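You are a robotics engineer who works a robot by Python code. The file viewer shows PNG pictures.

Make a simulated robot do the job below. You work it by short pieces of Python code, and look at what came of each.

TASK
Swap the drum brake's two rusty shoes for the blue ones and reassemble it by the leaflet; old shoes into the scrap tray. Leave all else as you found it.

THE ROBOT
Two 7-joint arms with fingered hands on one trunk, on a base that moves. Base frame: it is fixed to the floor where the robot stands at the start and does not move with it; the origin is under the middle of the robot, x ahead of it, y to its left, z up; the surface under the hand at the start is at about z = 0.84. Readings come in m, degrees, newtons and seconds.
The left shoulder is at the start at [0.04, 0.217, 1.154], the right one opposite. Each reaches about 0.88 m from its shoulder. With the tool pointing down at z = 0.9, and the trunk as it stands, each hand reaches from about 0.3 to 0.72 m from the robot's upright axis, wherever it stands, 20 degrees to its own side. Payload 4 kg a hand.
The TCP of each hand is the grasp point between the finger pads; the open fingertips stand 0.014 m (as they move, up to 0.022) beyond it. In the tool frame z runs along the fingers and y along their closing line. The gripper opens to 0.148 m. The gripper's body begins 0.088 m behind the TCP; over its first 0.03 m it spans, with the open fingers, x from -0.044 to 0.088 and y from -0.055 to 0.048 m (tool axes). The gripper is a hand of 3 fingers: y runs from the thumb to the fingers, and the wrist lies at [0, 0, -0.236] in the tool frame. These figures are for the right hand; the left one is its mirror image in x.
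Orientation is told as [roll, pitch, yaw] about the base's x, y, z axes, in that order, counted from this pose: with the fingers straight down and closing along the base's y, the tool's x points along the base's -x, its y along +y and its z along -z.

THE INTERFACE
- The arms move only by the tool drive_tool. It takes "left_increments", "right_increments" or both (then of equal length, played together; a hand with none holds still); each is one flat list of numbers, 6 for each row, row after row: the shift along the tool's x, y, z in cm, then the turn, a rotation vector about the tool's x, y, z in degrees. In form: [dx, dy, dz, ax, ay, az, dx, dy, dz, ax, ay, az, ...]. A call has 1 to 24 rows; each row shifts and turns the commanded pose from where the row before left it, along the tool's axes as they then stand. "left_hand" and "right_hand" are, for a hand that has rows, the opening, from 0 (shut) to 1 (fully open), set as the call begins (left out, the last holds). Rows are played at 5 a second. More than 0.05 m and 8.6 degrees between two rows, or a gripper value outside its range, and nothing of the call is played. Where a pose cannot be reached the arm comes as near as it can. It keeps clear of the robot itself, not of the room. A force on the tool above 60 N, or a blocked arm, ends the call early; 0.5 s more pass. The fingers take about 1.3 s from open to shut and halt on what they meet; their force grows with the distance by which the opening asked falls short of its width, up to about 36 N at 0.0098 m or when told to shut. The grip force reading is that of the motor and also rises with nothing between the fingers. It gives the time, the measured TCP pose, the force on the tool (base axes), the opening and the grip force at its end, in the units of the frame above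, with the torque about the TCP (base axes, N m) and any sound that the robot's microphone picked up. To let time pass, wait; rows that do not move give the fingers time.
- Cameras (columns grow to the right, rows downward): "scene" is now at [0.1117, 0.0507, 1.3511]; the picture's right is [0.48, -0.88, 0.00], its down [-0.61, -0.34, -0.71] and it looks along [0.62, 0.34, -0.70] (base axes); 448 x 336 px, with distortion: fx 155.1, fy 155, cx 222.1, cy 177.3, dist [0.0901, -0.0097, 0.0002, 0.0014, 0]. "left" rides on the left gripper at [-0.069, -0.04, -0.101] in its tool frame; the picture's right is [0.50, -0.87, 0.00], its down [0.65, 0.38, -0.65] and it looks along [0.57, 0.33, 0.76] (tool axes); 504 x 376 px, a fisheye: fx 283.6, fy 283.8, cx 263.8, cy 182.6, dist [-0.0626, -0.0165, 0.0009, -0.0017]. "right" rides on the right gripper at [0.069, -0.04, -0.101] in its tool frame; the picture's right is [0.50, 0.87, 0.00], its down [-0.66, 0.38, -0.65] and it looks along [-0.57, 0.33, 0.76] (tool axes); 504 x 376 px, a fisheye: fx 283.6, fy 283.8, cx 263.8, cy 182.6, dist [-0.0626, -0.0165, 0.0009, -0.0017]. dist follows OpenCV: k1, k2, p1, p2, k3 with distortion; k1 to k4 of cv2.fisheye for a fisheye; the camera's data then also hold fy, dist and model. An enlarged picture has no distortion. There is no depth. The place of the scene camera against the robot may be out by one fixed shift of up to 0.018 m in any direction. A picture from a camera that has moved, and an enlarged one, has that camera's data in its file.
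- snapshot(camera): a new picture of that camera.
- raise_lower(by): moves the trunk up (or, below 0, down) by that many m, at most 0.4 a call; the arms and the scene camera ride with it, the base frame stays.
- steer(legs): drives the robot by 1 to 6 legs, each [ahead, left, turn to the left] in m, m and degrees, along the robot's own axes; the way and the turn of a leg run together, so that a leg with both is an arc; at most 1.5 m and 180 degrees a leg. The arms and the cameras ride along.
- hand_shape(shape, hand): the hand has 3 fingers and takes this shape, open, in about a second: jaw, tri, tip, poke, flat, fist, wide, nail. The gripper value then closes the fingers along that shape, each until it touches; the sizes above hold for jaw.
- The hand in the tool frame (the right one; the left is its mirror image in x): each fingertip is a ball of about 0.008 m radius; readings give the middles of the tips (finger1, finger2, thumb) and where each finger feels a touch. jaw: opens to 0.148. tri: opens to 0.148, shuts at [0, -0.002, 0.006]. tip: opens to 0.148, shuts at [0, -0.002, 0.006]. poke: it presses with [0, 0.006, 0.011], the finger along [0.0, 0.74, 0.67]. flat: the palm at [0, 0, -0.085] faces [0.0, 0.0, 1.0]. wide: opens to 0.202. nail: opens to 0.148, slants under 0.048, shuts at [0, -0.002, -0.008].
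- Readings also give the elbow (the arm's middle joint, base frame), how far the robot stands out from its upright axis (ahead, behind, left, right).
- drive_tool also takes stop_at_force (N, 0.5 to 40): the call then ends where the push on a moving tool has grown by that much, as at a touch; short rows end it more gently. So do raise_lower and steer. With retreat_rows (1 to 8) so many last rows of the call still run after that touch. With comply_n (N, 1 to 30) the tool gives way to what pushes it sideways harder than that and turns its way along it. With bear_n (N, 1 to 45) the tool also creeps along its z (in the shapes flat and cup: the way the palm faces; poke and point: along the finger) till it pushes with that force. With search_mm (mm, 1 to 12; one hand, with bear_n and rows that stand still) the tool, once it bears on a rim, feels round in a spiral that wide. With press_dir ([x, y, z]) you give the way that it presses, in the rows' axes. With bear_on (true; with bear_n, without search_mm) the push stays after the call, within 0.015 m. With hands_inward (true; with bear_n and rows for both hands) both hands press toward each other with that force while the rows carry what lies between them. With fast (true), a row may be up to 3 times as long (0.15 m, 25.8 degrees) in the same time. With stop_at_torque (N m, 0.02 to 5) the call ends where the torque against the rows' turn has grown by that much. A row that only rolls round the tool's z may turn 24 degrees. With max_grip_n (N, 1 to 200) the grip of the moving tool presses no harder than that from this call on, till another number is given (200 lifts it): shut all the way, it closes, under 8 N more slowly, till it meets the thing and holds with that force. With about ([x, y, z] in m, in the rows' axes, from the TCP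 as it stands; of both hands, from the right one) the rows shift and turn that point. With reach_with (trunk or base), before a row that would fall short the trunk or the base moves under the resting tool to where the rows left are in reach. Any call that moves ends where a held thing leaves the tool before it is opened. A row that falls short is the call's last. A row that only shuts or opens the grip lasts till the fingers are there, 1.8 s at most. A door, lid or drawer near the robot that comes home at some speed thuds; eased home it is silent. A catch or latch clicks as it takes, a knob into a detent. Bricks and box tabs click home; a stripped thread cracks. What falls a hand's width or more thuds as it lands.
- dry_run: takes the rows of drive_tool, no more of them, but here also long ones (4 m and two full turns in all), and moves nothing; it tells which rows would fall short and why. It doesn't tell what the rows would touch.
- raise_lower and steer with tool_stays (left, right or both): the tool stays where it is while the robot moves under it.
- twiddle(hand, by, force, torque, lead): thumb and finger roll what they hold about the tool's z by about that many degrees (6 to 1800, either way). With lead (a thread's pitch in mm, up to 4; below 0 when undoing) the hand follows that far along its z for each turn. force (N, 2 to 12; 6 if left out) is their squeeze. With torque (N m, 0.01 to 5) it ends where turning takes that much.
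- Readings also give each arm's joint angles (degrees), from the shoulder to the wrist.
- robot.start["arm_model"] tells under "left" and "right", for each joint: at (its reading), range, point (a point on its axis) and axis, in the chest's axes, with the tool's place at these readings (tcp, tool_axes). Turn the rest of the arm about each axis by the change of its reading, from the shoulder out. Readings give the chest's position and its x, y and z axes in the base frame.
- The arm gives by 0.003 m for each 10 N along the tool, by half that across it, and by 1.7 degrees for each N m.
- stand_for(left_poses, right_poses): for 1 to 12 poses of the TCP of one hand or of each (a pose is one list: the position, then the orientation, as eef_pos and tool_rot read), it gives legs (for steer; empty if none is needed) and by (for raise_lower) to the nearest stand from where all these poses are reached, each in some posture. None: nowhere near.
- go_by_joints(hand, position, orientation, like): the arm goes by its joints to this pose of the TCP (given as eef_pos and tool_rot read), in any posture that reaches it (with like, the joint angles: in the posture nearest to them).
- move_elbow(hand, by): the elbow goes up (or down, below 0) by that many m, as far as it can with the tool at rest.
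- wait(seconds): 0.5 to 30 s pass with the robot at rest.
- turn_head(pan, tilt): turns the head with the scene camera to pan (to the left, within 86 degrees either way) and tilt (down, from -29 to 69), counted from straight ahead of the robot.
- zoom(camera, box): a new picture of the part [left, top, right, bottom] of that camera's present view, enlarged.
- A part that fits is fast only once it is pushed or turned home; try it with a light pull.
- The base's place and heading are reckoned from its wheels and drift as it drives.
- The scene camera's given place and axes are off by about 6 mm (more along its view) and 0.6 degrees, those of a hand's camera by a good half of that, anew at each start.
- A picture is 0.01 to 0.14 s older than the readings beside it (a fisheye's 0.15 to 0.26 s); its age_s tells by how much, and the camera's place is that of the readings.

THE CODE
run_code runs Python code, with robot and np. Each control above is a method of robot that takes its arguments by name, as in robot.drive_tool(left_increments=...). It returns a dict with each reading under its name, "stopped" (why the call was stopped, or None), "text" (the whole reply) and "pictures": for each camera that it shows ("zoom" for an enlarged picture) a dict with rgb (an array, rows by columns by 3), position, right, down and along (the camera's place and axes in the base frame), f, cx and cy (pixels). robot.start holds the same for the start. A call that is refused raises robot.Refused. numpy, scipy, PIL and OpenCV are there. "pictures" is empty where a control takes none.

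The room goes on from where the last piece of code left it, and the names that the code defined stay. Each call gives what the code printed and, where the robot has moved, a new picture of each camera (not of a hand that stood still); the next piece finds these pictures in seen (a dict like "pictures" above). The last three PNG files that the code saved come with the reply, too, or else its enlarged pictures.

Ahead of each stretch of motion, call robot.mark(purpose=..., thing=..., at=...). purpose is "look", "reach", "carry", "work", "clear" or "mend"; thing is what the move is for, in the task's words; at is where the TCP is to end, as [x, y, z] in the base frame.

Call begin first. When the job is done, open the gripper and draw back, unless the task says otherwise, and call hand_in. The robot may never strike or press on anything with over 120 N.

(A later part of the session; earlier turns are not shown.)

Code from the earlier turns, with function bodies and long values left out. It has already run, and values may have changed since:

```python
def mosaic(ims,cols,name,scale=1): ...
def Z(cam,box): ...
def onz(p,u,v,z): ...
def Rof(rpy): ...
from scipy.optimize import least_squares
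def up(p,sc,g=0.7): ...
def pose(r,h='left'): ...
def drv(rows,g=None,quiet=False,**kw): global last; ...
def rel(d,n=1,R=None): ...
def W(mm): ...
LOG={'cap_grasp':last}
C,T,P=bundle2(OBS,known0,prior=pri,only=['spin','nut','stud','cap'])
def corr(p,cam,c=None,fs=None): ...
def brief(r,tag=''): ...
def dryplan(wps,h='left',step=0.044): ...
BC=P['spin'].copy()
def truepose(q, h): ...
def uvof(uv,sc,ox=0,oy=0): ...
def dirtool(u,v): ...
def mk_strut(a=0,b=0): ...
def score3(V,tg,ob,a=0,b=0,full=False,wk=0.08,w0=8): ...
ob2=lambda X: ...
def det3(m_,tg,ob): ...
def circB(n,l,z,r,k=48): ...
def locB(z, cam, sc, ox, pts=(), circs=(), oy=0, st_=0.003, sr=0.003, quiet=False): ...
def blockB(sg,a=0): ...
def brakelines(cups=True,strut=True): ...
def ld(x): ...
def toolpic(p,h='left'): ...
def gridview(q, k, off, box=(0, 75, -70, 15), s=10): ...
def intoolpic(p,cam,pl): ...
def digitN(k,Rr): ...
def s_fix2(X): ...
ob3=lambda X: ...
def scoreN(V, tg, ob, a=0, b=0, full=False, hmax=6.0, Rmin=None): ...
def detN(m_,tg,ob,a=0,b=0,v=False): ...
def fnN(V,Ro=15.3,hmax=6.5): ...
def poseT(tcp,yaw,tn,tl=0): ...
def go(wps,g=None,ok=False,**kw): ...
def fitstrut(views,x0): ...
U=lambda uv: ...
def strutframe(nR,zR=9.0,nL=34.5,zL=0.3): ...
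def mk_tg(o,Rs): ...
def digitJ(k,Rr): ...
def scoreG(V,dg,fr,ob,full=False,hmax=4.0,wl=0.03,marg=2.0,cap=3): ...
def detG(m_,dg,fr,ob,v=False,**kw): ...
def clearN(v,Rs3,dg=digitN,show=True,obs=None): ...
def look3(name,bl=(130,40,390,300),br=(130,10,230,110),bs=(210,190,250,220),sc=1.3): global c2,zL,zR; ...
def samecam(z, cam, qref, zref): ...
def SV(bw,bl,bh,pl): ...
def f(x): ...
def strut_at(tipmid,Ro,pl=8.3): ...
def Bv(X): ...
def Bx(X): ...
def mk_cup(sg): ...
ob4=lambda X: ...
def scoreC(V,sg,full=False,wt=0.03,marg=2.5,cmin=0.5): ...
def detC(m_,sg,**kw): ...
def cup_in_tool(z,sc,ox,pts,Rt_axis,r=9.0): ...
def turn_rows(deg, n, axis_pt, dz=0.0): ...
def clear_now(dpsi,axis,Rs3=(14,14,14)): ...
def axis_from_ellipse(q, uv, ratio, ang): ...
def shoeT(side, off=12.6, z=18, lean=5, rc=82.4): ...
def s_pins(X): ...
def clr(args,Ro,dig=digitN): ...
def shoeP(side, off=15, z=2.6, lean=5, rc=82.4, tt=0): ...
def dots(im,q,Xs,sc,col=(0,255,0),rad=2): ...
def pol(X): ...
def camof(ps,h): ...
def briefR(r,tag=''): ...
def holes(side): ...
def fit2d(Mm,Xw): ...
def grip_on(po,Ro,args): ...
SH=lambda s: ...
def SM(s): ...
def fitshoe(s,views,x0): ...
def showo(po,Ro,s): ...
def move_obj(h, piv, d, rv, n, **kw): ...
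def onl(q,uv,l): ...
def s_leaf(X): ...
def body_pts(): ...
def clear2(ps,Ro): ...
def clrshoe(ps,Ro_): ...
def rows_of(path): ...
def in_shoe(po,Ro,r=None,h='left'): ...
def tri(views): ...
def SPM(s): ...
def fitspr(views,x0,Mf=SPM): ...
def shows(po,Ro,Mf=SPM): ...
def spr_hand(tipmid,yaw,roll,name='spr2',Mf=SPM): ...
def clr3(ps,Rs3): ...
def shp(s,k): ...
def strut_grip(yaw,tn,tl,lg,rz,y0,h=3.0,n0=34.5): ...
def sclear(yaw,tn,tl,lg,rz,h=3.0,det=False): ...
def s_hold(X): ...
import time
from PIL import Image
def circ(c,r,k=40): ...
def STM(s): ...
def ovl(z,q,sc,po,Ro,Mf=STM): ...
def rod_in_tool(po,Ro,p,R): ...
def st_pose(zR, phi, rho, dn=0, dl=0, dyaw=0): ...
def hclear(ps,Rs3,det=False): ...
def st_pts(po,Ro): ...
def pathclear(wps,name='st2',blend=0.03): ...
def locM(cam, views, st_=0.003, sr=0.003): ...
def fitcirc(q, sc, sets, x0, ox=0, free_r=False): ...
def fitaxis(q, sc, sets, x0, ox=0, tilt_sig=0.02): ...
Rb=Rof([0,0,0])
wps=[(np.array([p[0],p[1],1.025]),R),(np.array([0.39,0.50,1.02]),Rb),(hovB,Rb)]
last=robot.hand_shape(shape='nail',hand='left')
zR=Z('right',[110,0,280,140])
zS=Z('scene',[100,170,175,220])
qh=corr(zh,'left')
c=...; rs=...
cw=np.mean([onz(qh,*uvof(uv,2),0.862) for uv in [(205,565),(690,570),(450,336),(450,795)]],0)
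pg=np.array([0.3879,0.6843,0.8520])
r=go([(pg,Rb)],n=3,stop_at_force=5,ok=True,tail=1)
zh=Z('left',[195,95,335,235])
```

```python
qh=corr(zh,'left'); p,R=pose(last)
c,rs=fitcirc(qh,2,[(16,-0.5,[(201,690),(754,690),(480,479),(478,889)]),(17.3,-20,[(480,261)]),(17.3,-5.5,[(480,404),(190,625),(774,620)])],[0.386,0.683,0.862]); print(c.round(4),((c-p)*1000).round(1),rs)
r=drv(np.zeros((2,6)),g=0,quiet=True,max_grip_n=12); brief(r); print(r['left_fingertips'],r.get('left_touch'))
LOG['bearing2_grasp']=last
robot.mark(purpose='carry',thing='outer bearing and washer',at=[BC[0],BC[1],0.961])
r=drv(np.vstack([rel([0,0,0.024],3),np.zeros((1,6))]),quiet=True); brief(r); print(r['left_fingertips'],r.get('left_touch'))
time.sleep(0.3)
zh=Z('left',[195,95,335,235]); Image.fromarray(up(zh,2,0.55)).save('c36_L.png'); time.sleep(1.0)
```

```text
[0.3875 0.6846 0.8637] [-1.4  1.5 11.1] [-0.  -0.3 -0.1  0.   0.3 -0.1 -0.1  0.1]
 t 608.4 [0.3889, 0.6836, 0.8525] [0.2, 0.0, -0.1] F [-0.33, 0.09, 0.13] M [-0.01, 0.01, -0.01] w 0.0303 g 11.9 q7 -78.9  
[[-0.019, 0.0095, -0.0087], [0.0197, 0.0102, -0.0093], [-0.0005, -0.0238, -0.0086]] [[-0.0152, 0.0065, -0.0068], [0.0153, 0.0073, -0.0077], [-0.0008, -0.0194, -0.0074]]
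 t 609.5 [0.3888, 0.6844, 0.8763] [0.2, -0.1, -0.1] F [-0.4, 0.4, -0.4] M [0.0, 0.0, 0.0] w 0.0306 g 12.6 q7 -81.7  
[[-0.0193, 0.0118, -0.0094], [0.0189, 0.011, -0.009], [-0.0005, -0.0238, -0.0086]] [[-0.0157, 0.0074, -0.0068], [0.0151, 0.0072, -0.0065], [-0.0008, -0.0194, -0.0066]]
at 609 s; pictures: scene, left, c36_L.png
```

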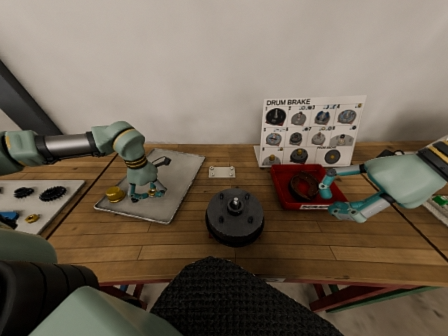

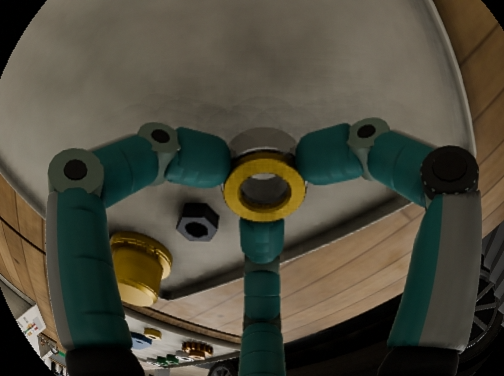

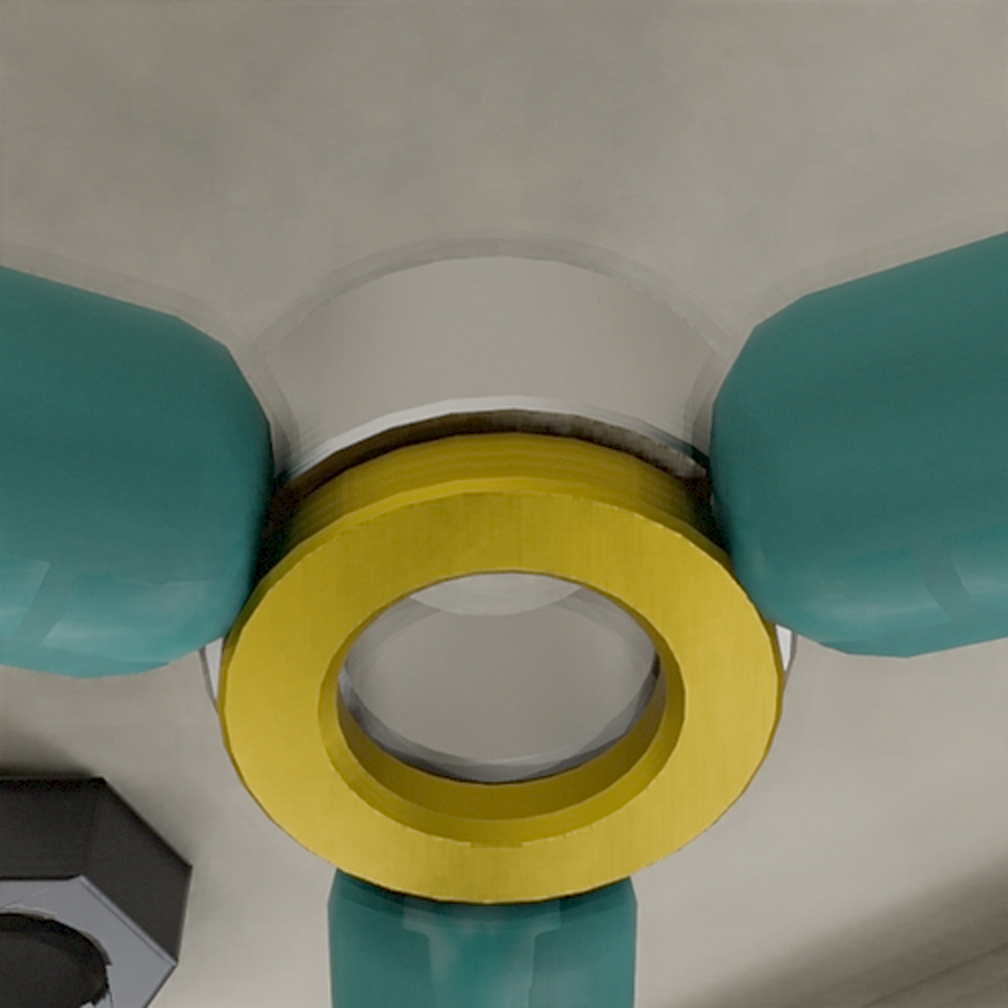

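```python
qh=corr(zh,'left'); p,R=pose(last)
c,tl_,rs=fitaxis(qh,2,[(16,-0.5,[(219,700),(784,695),(503,476),(500,903),(290,840),(715,835)]),(17.3,-20,[(500,256),(350,290),(650,290)]),(17.3,-5.5,[(503,396),(199,650),(799,645)])],p+[0,0,0.011]); print(c.round(4),((c-p)*1000).round(1),tl_,rs)
dC=c-p
hov=np.array([BC[0]-dC[0],BC[1]-dC[1],1.002])
wps=[(np.array([0.388,0.62,0.975]),Rb),(np.array([0.39,0.45,1.03]),Rb),(hov+[0,0,0.016],Rb),(hov,Rb)]
r=go(wps,step=0.036,blend=0.04,tail=2); print(r['left_fingertips'])
time.sleep(0.3)
zh=Z('left',[195,95,335,235]); zR=Z('right',[120,70,200,150]); zS=Z('scene',[210,170,260,220])
Image.fromarray(up(zh,2,0.55)).save('c37_L.png'); Image.fromarray(up(zR,2,0.55)).save('c37_R.png'); Image.fromarray(up(zS,2,0.55)).save('c37_S.png'); time.sleep(1.0)
```

```text
[0.3895 0.6814 0.8911] [ 0.7 -3.  14.8] [0.29 0.13] [-0.4 -0.4 -0.1  0.   0.2  0.2  0.   0.1  0.2  0.1 -0.  -0.2]
  rows 15 err mm [1.  1.6 1.4] deg [-0.3  0.3  0.3]
 t 613.2 [0.3912, 0.3612, 1.0034] [-0.3, 0.3, 0.3] F [0.52, -0.09, -0.87] M [0.0, -0.02, 0.0] w 0.0302 g 12.0 q7 -30.8  
[[-0.0191, 0.0101, -0.0094], [0.0189, 0.011, -0.009], [-0.0005, -0.0238, -0.0086]]
at 613 s; pictures: scene, left, c37_L.png, c37_R.png, c37_S.png
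```

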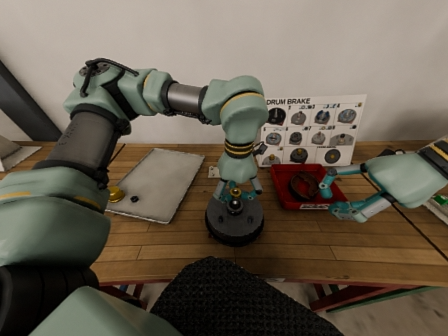

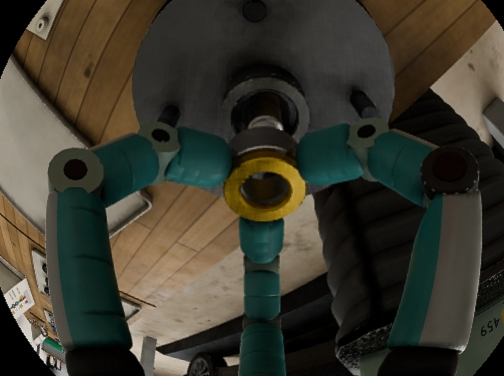

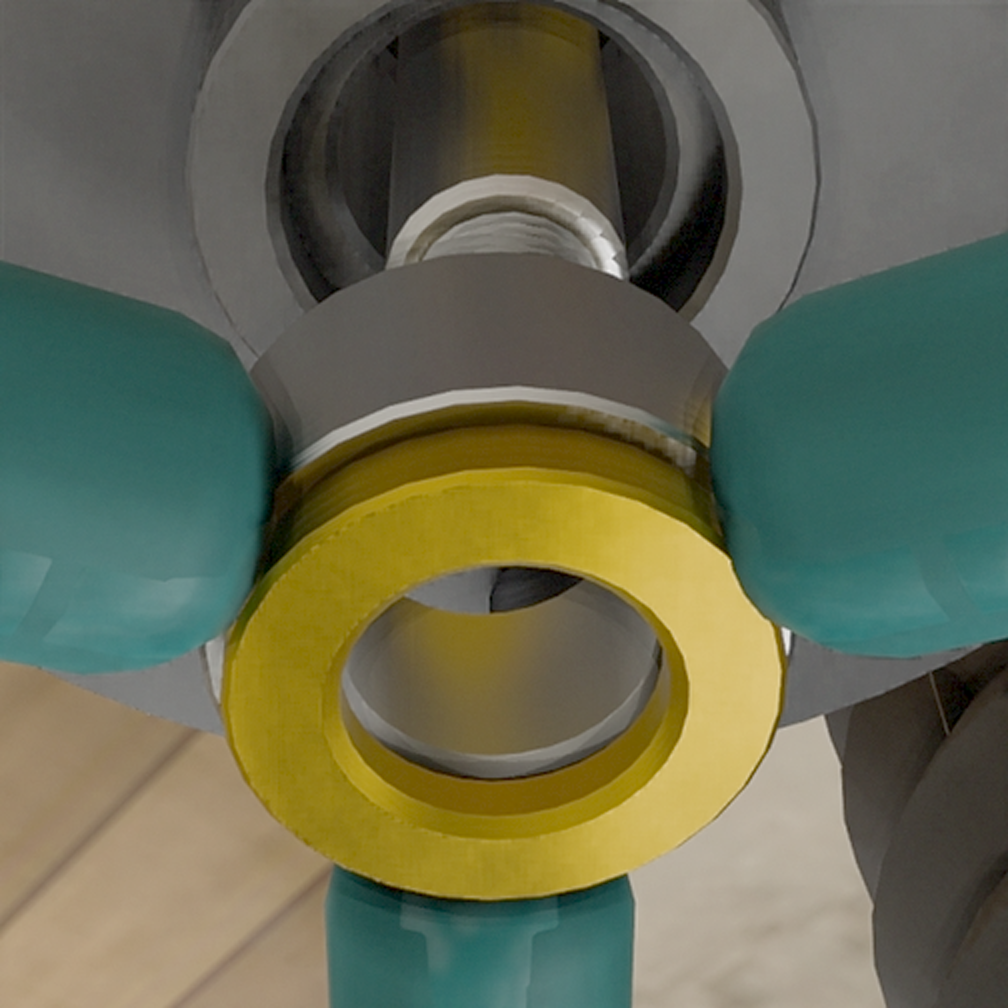

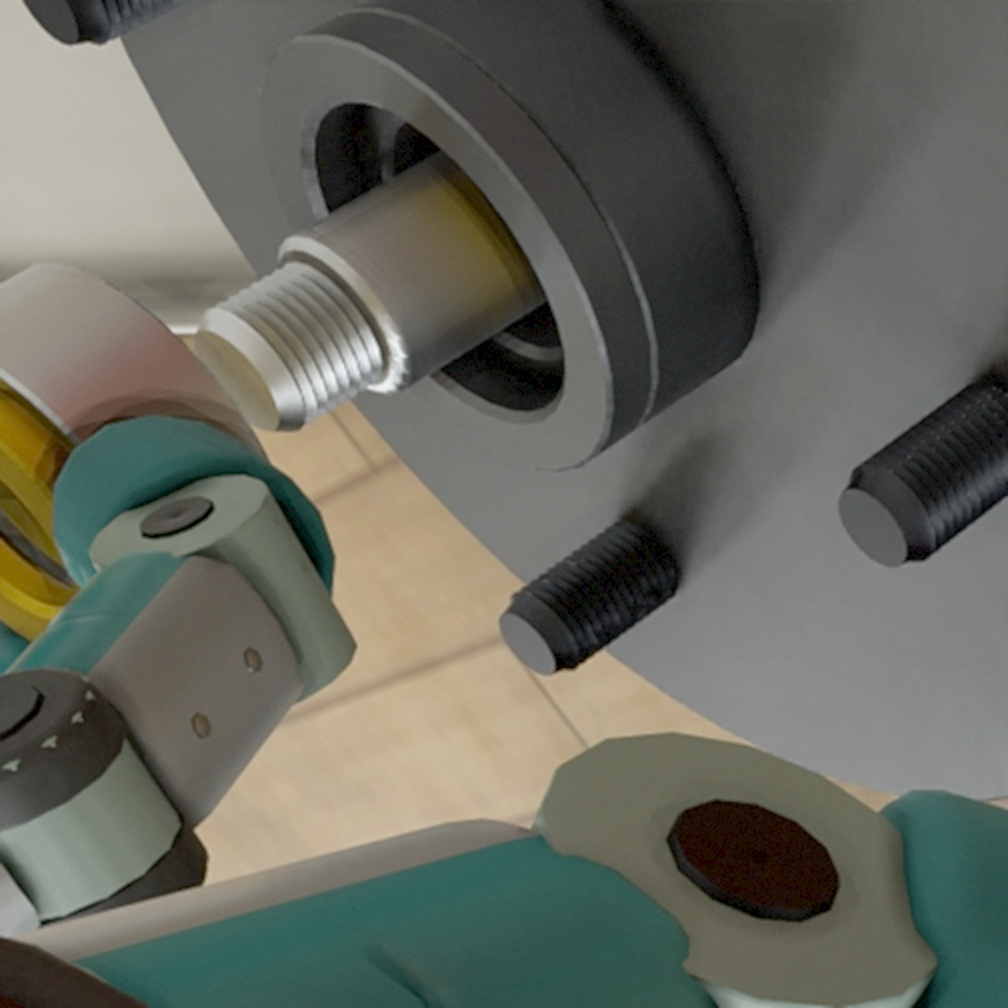

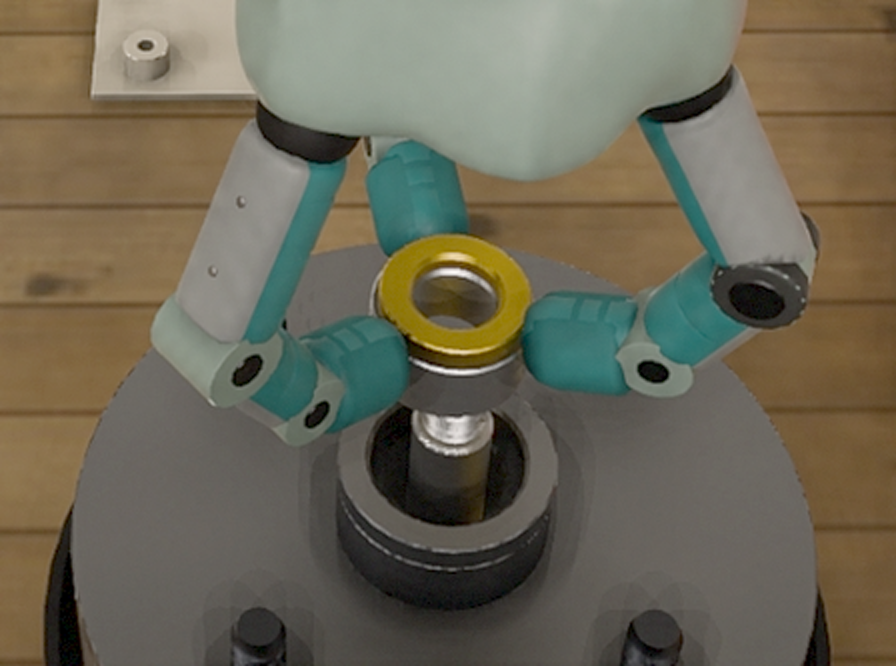

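```python
(qh,)=locM('left',[(zh,2,0,0.7,[],[((0,0,55.8,25),[(187,190),(821,185),(232,0),(770,0),(232,325),(785,305)]),((0,0,69.3,9),[(505,175),(388,262),(626,262),(430,202),(585,200)])])],st_=0.002)
(qS,)=locM('scene',[(zS,2,0,0.7,[],[((0,0,56.3,24.6),[(338,468),(557,470),(447,550),(372,528),(523,530)]),((0,0,69.3,9),[(412,428),(493,428),(452,456)])])],st_=0.006)
def fitcirc2(views,x0):
    def f(x):
        out=[]
        for q,sc,ox,w,sets in views:
            for r_,dz,L in sets:
                for uv in L:
                    X=onz(q,*uvof(uv,sc,ox),x[2]+dz/1000); out.append(w*(np.hypot(*(X[:2]-x[:2]))*1000-r_*x[3]))
        return out+[(x[3]-1)*10]
    s=least_squares(f,list(x0)+[1],x_scale=[1e-3]*3+[0.1]); return s.x,np.round(s.fun,1)
p,R=pose(last)
x,rs=fitcirc2([(qh,2,0,1,[(16,-0.5,[(222,700),(784,690),(510,467),(500,898),(292,835),(718,828)])]),(qS,2,0,1,[(16,-0.3,[(380,293),(531,293),(455,236),(455,352)])])],p+[0,0,0.011]); print(x.round(4),rs,'off spindle',((x[:2]-np.array(BC[:2]))*1000).round(1))
tp=truepose(qh,'left'); print('true TCP',tp[0].round(4),'washer top - TCP',((x[:3]-tp[0])*1000).round(1))
```

```text
shift [ 0.4 -0.7 -1.5] rot [-0.02 -0.   -0.  ] res [ 1.5  0.7 -2.4 -0.4  0.1 -0.3  0.2  0.8  0.6  1.   0.5]
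   shift [ 1.9 -0.3 -3.1] rot [ 0.  0. -0.] res [-0.4 -0.1  0.6 -1.3  0.1  0.5 -0.6  0.4]
[0.3908 0.358  1.0147 0.9886] [-0.4 -0.   0.7  0.1  0.1  0.4  0.1 -0.6 -0.1 -0.4 -0.1] off spindle [-0.1  1.4]
true TCP [0.3905 0.3599 1.001 ] washer top - TCP [ 0.3 -1.9 13.7]
at 613 s; pictures: none, as the robot has not moved
```

```python
r=drv(np.vstack([rel([0,-0.0015,-0.006]),rel([0,0,-0.014],2),np.zeros((2,6))]),quiet=True,stop_at_force=5); brief(r); print(r['left_fingertips'])
time.sleep(0.3)
zh=Z('left',[195,95,335,235]); zS=Z('scene',[210,170,260,220])
mosaic([up(zh,1.6,0.55),up(zS,1.8,0.55)],2,'c38.png'); time.sleep(1.0)
```

```text
t 614.6 [0.3913, 0.3577, 0.9834] [-0.3, 0.3, 0.2] F [0.23, -0.38, -0.86] M [-0.01, 0.01, 0.0] w 0.03 g 12.2 q7 -29.2  
[[-0.0191, 0.0101, -0.0094], [0.0188, 0.01, -0.0092], [-0.0005, -0.0238, -0.0086]]
at 615 s; pictures: scene, left, c38.png
```

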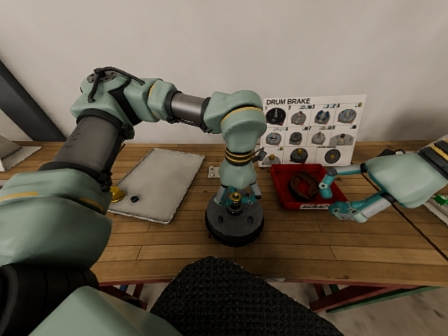

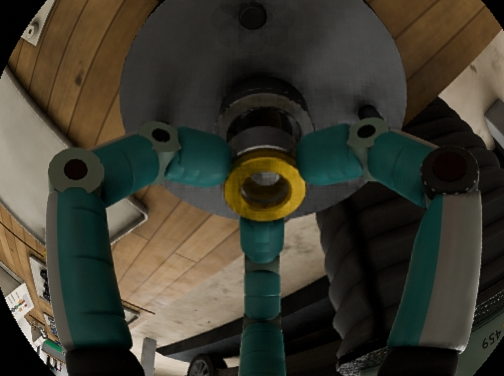

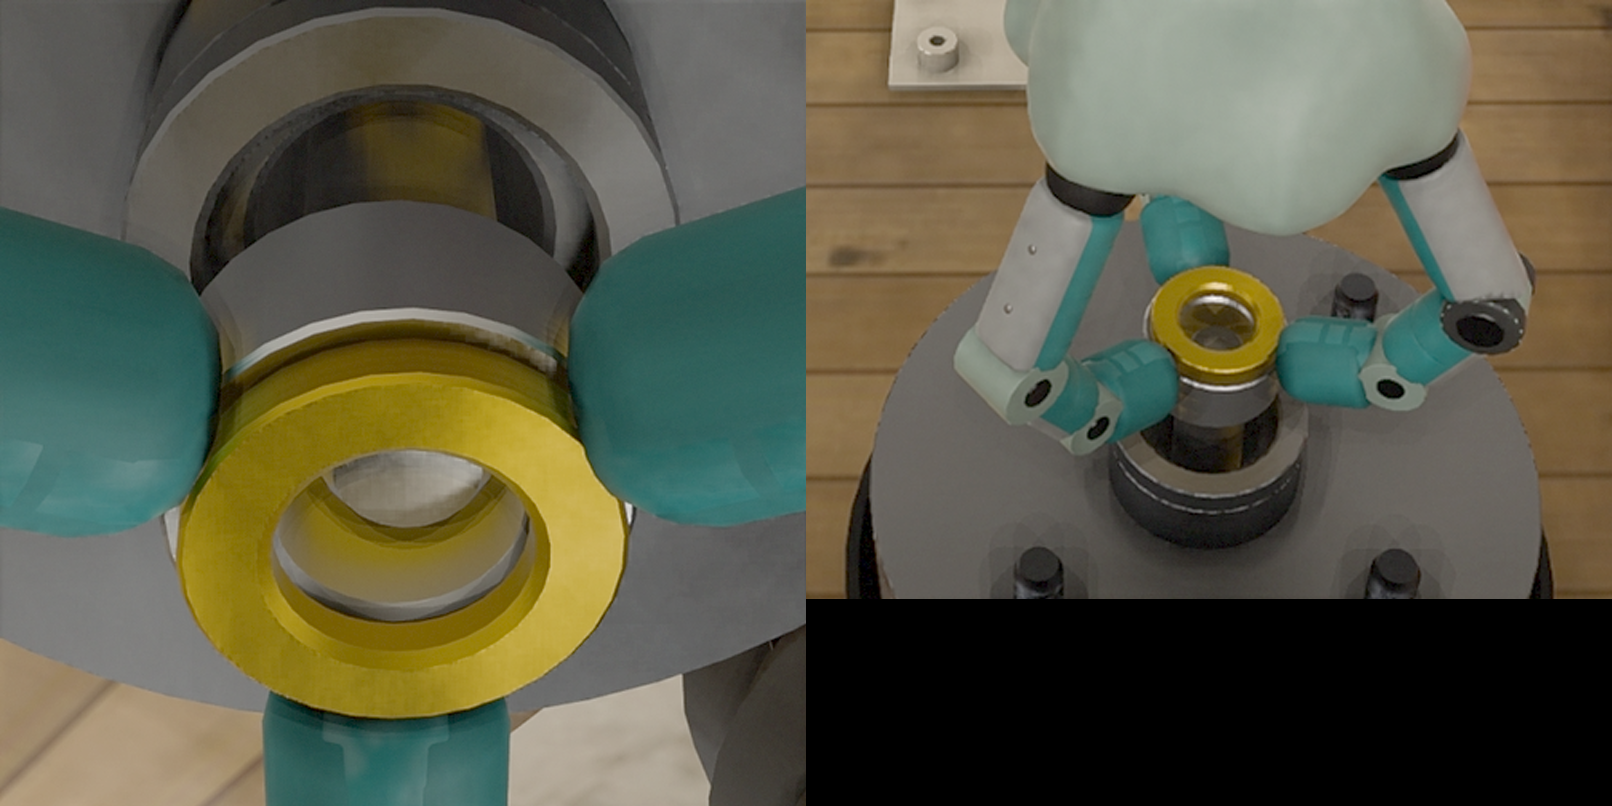

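```python
r=drv(np.vstack([rel([0,0,-0.027],9),np.zeros((2,6))]),quiet=True,stop_at_force=6,comply_n=2); brief(r); print(r['left_fingertips'],r.get('left_touch'))
time.sleep(0.3)
zh=Z('left',[195,95,335,235]); zS=Z('scene',[210,175,260,225]); zR=Z('right',[130,70,210,150])
mosaic([up(zh,1.6,0.55),up(zR,1.6,0.55)],2,'c39.png'); time.sleep(1.0)
```

```text
t 616.5 [0.391, 0.3575, 0.9701] [-0.3, 0.4, 0.3] F [0.3, -0.8, -1.9] M [-0.07, -0.02, -0.02] w 0.0299 g 11.9 q7 -28.2 STOP stopped in row 7 (left hand): the force on the tool changed by as much 
[[-0.0191, 0.0101, -0.0094], [0.0188, 0.01, -0.0092], [-0.0005, -0.0238, -0.0086]] [[-0.0147, 0.0069, -0.0055], [0.0149, 0.0068, -0.0063], [-0.0007, -0.0186, -0.0034]]
at 616 s; pictures: scene, left, c39.png
```

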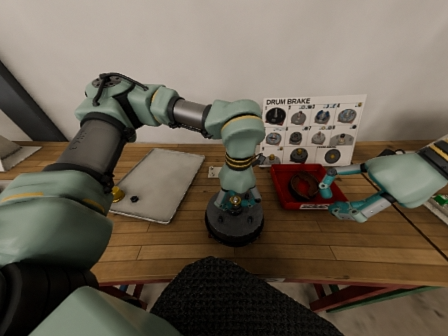

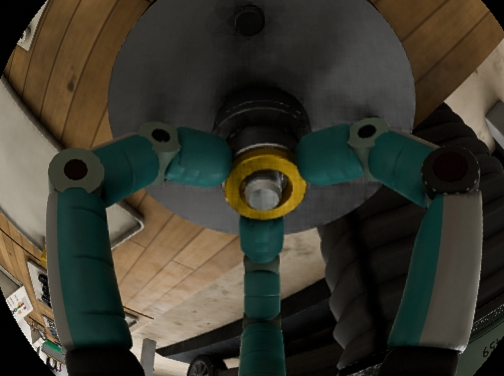

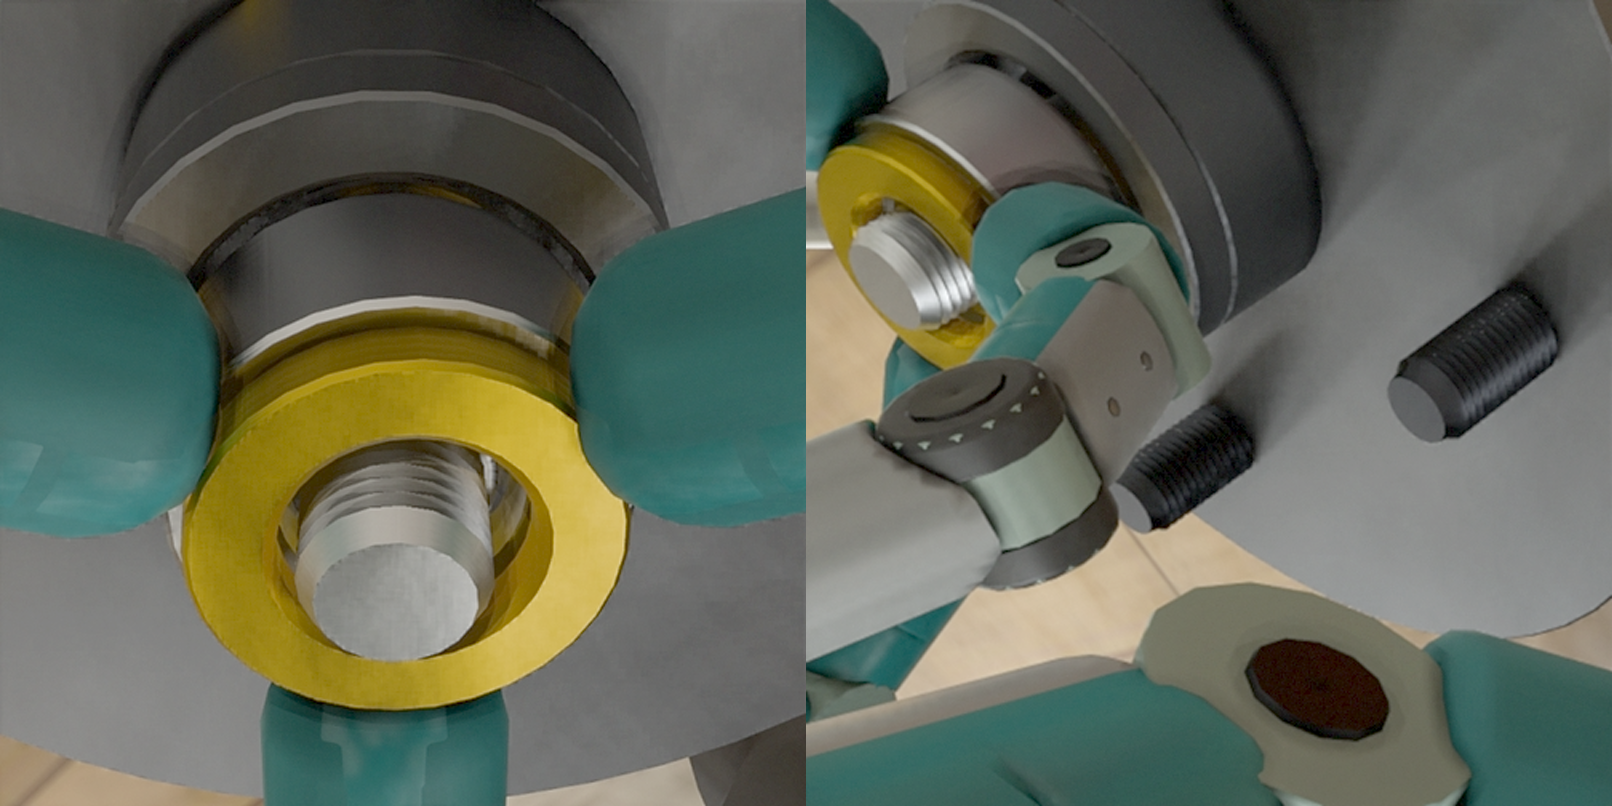

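```python
r=drv(np.vstack([rel([0,0,-0.003]),np.zeros((2,6))]),g=W(38),quiet=True); brief(r); print(r['left_fingertips'],r.get('left_touch'))
time.sleep(0.3)
zh=Z('left',[195,80,335,220]); zS=Z('scene',[210,175,260,225]); zR=Z('right',[130,70,210,150])
mosaic([up(zh,1.6,0.55),up(zR,1.6,0.55)],2,'c40.png'); time.sleep(1.0)
```

```text
t 617.6 [0.3911, 0.3589, 0.9679] [-0.3, 0.3, 0.3] F [0.17, 0.03, -0.03] M [0.04, 0.0, 0.02] w 0.0381 g 0.0 q7 -28.1  
[[-0.0241, 0.0135, -0.0082], [0.0236, 0.0125, -0.0078], [0.0, -0.0279, -0.0087]] None
at 618 s; pictures: scene, left, c40.png
```

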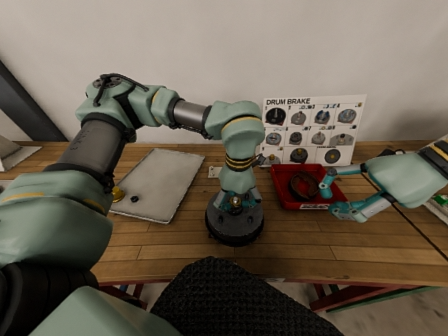

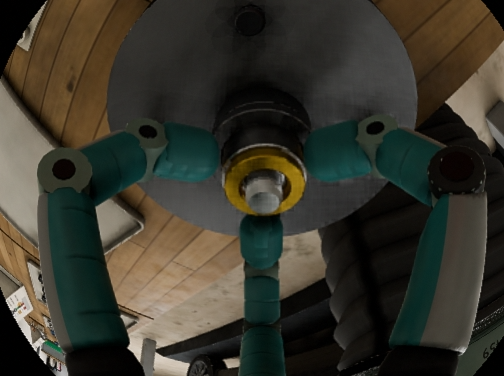

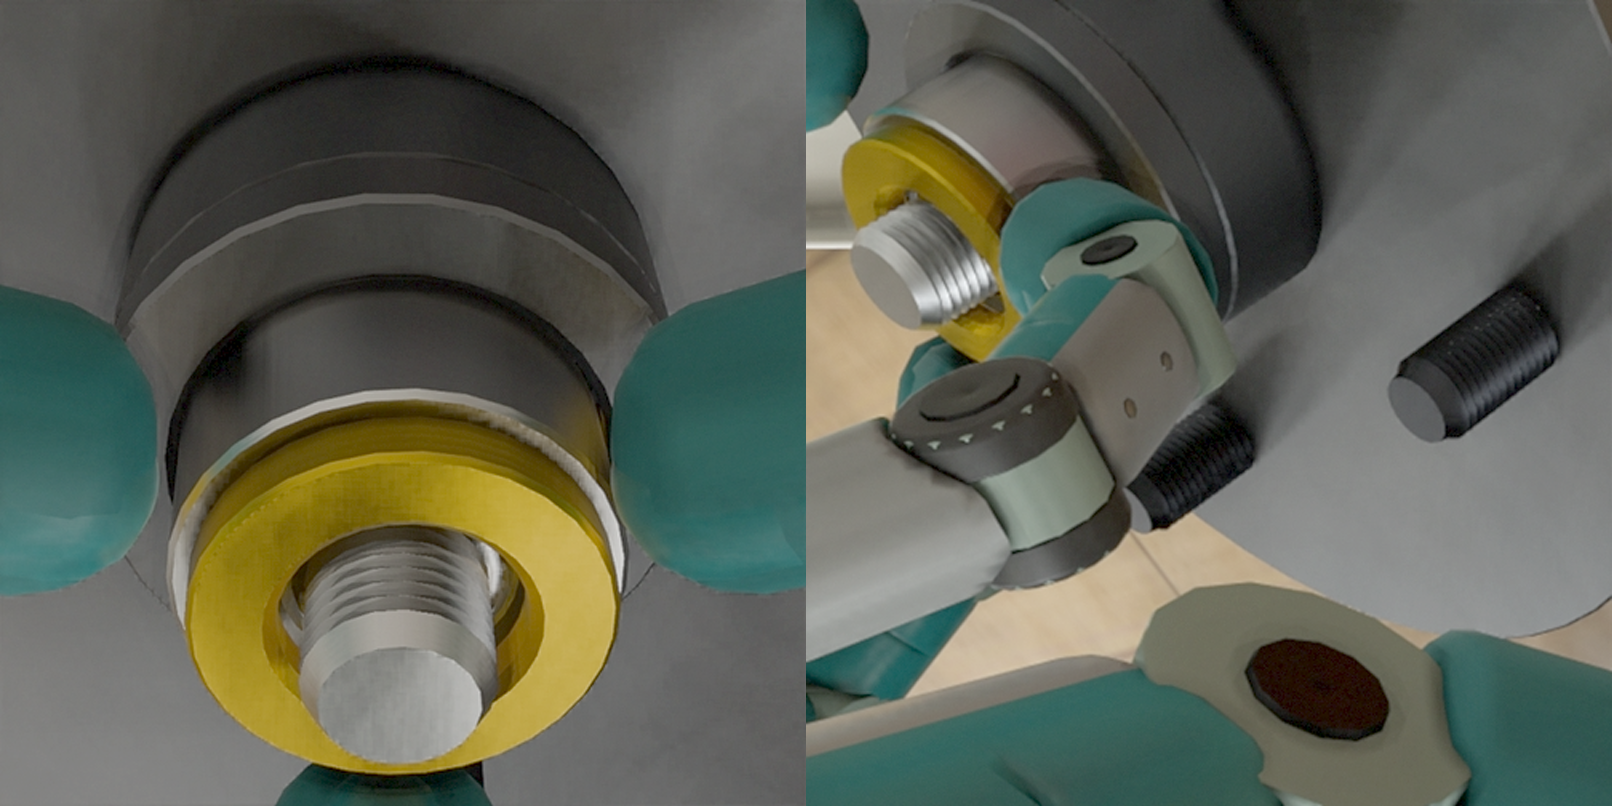

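```python
Image.fromarray(up(zS,2.5,0.55)).save('c40_S.png')
(qh,)=locM('left',[(zh,1.6,0,0.7,[((0,0,84.3),(401,704))],[((0,0,55.8,25),[(395,194),(128,325),(660,315),(250,228),(540,228)])])],st_=0.002)
(qR,)=locM('right',[(zR,1.6,806,0.7,[((0,0,84.3),(883,282)),(tuple(Bx(P['stud1'])),(1416,408))],[((0,0,55.8,25),[(1000,12),(1100,92),(1170,190)])])],st_=0.004)
x,rs=fitcirc2([(qh,1.6,0,1,[(16,-0.5,[(186,625),(621,610),(410,451),(400,773),(240,725),(570,715)])]),(qR,1.6,806,1,[(16,-0.3,[(841,170),(870,137),(950,180),(1000,240),(980,360)])])],[BC[0],BC[1],0.976]); print(x.round(4),rs,'off spindle',((x[:2]-np.array(BC[:2]))*1000).round(1))
time.sleep(0.8)
```

```text
shift [ 1.6 -0.5  0.7] rot [ 0.01 -0.01  0.01] res [-0.2  1.   0.3 -1.7 -2.1  1.   2. ]
   shift [ 1.8 -1.2 -0.5] rot [ 0.02  0.06 -0.11] res [-0.2  3.6 -1.3 -1.3  2.1  1.  -0.3]
[0.3901 0.3569 0.9759 1.019 ] [-0.1  0.3 -0.3  0.2  0.4  0.5  0.3 -0.2  0.2 -0.1 -1.1  0.2] off spindle [-0.8  0.3]
at 618 s; pictures: c40_S.png
```

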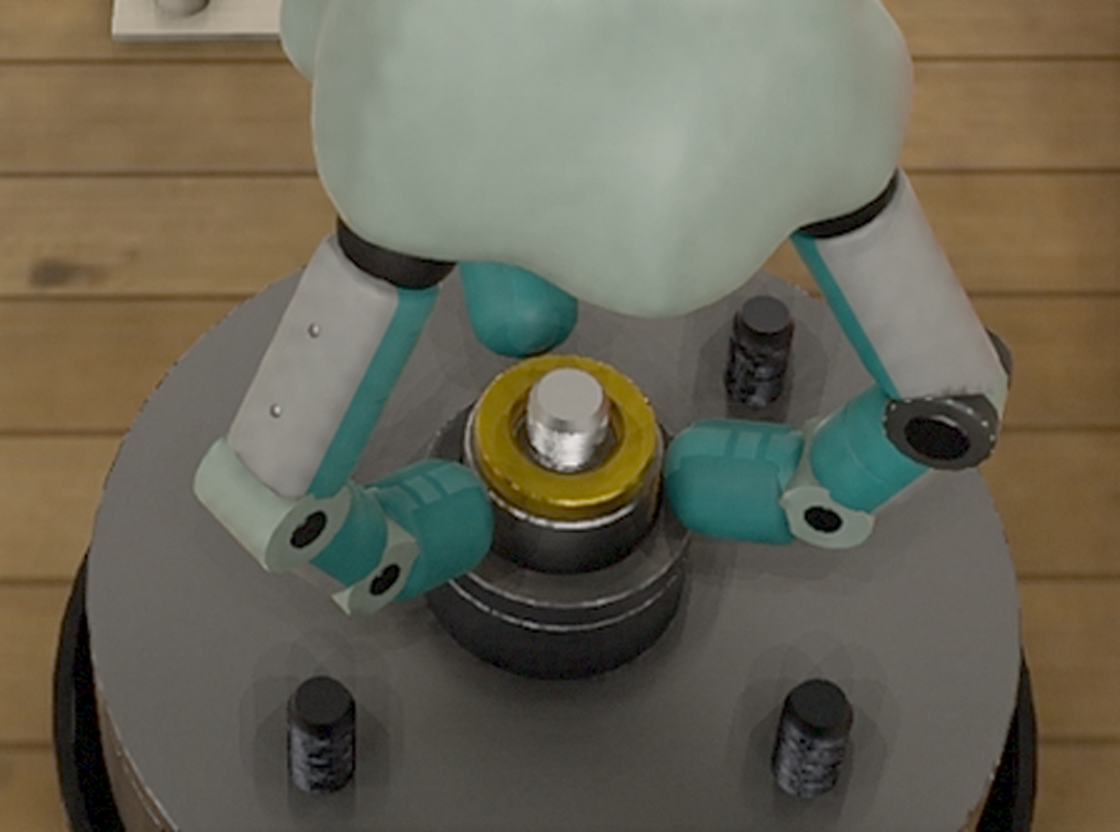

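```python
robot.mark(purpose='work',thing='outer bearing and washer',at=[BC[0],BC[1],0.971])
r=drv(np.vstack([rel([0,-0.001,0.012],2)]),quiet=True); brief(r)
r=drv(np.zeros((10,6)),g=W(20),quiet=True,bear_n=18,max_grip_n=200); brief(r); print(r['text'][:200]); print(r['left_fingertips'],r.get('left_touch'))
time.sleep(0.3)
zh=Z('left',[195,80,335,220]); zS=Z('scene',[210,175,260,225]); zR=Z('right',[130,70,210,150])
mosaic([up(zh,1.6,0.55),up(zR,1.6,0.55)],2,'c41.png'); time.sleep(1.0)
```

```text
t 618.4 [0.3908, 0.3571, 0.9793] [-0.4, 0.2, 0.2] F [-0.8, 0.4, 0.7] M [-0.02, 0.01, 0.02] w 0.0393 g 0.0 q7 -28.8  
 t 621.8 [0.3907, 0.3558, 0.9713] [-0.4, 0.0, 0.4] F [-0.61, 1.61, 15.33] M [0.02, -0.01, -0.01] w 0.0203 g 0.0 q7 -28.2  
t: 621.8
left_eef_pos: [0.3907, 0.3558, 0.9713]
left_tool_rot: [-0.4, 0.0, 0.4]
left_ft_force: [-1.3, 2.8, 19.2]
left_mean force: [-0.61, 1.61, 15.33]
left_moment: [0.02, -0.01, -0.01]
left_width: 0.0
[[-0.0153, 0.0092, -0.008], [0.0155, 0.0085, -0.0081], [0.0004, -0.0185, -0.0078]] [[-0.0096, 0.0064, -0.0008], [0.0093, 0.0092, -0.0016], [-0.0007, -0.0129, -0.0006]]
at 622 s; pictures: scene, left, c41.png
```

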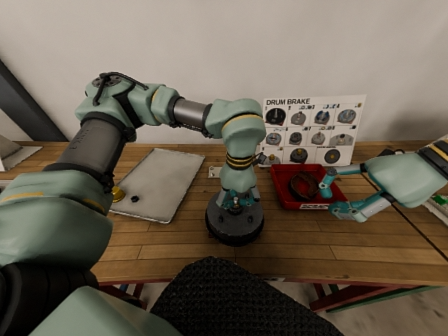

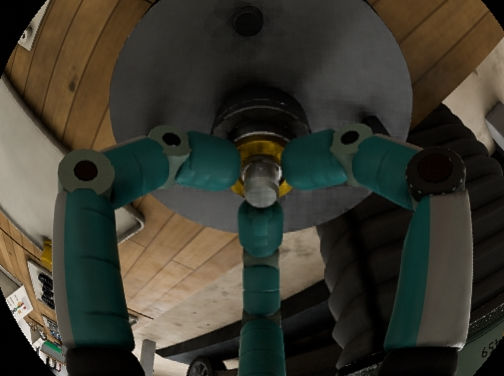

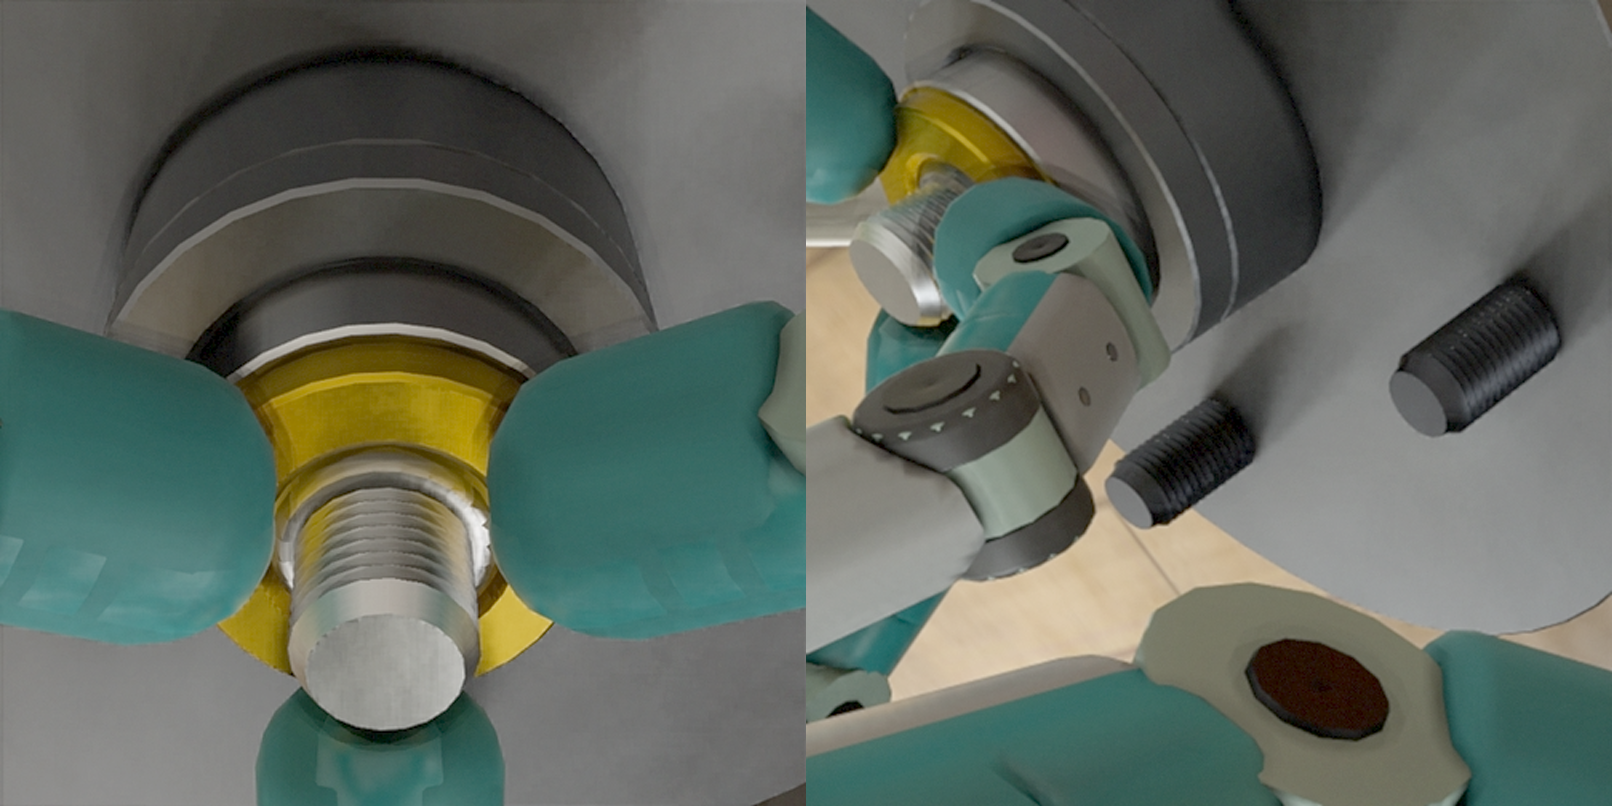

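```python
p,R=pose(last); Rn=Rof([0,0,120]); hovN=np.array([0.356,0.749,0.895])
robot.mark(purpose='clear',thing='outer bearing and washer',at=[BC[0],BC[1],1.01])
r=drv(np.vstack([rel([0,0.0005,0.012]),rel([0,0,0.020])]),g=W(26),quiet=True); brief(r)
zR=Z('right',[130,70,210,150])
p,R=pose(last)
wps=[(np.array([0.388,0.42,1.025]),Rof([0,0,18])),(np.array([0.365,0.68,0.96]),Rof([0,0,105])),(hovN,Rn)]
print(dryplan(wps+[(hovN-[0,0,0.052],Rn)]))
robot.mark(purpose='reach',thing='nut',at=[0.356,0.749,0.8435])
r=go(wps,g=W(36),step=0.046,blend=0.05,tail=2); print(r['left_joint angles'])
time.sleep(0.3)
zh=Z('left',[215,75,315,175]); zR=Z('right',[130,70,210,150])
mosaic([up(zh,1.6,0.45),up(zR,1.6,0.55)],2,'c42.png'); time.sleep(1.0)
```

```text
t 623.2 [0.3907, 0.3574, 0.9965] [-0.4, -0.1, 0.4] F [0.0, -0.4, -0.6] M [-0.01, 0.0, 0.0] w 0.0293 g 0.0 q7 -29.6  
('every row is in reach', 18)
  rows 18 err mm [-0.1 -0.2 -2.8] deg [-0.09 -0.05 -0.2 ]
 t 627.6 [0.3559, 0.7488, 0.8922] [0.0, 0.1, 119.8] F [-0.2, 0.04, -0.09] M [-0.02, -0.01, 0.04] w 0.0368 g 0.0 q7 21.9  
[96.4, 98.1, -99.1, 115.8, -125.8, 106.2, 21.9]
at 628 s; pictures: scene, left, c42.png
```

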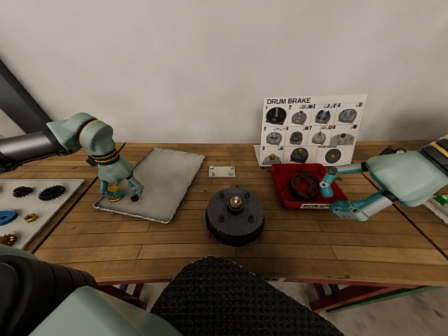

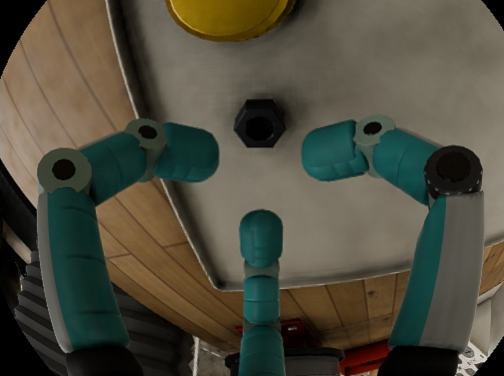

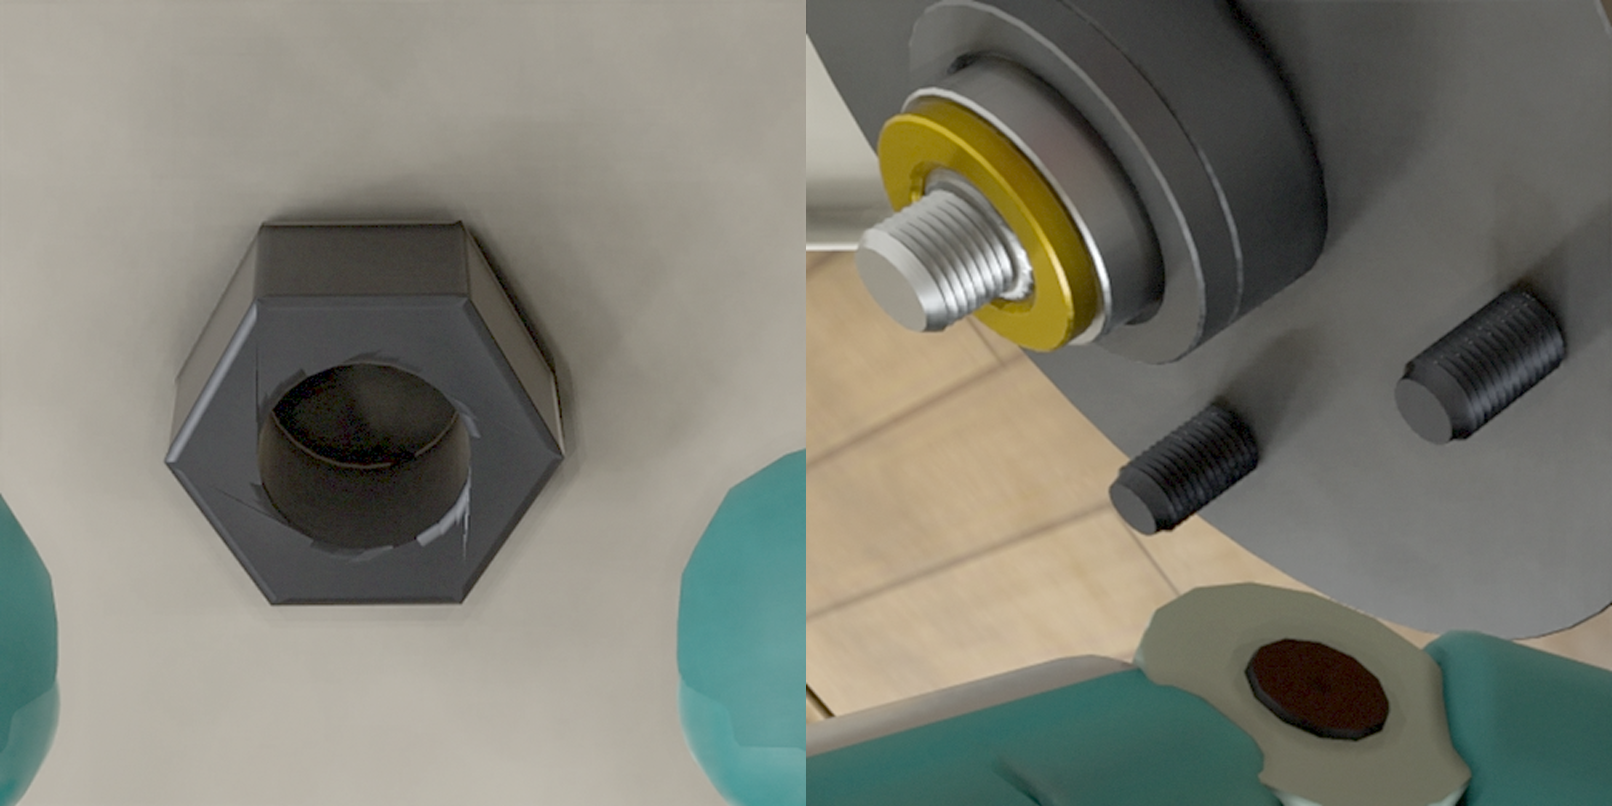

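```python
qh=corr(zh,'left'); NT=[(257,297),(468,296),(564,457),(462,604),(272,604),(164,461)]
X=np.array([onz(qh,*uvof(uv,1.6),0.8535) for uv in NT]); cN=X.mean(0); print(cN.round(4),(np.hypot(*(X-cN)[:,:2].T)*1000).round(1),np.degrees(np.arctan2((X-cN)[:,1],(X-cN)[:,0])).round(0))
print([onz(qh,*uvof(uv,1.6),0.842).round(4) for uv in [(262,222),(462,221)]],X[:2].round(4))
(qR,)=locM('right',[(zR,1.6,806,0.7,[((0,0,84.3),(889,284)),(tuple(Bx(P['stud1'])),(1423,410)),(tuple(Bx(P['stud0'])),(1133,507))],[])],st_=0.004)
im=up(zR,1.6,0.55).copy(); dots(im,qR,circB(0,0,70,15.8),1.6,rad=1); dots(im,qR,circB(0,0,65,17.3),1.6,rad=1,col=(255,0,0)); dots(im,qR,circB(0,0,56.3,24.6),1.6,rad=1,col=(0,255,255))
Image.fromarray(im).save('c43.png'); time.sleep(0.8)
```

```text
[0.3558 0.747  0.8535] [14.1 14.1 14.  14.2 14.1 14.1] [ 120.   60.   -0.  -60. -120. -180.]
[array([0.3487, 0.7594, 0.842 ]), array([0.3629, 0.7594, 0.842 ])] [[0.3488 0.7593 0.8535]
 [0.3629 0.7593 0.8535]]
   shift [ 1.6  0.7 -0.3] rot [-0.01  0.08 -0.25] res [-0.3  1.8  0.2 -2.2  0.2  0.5]
at 628 s; pictures: c43.png
```

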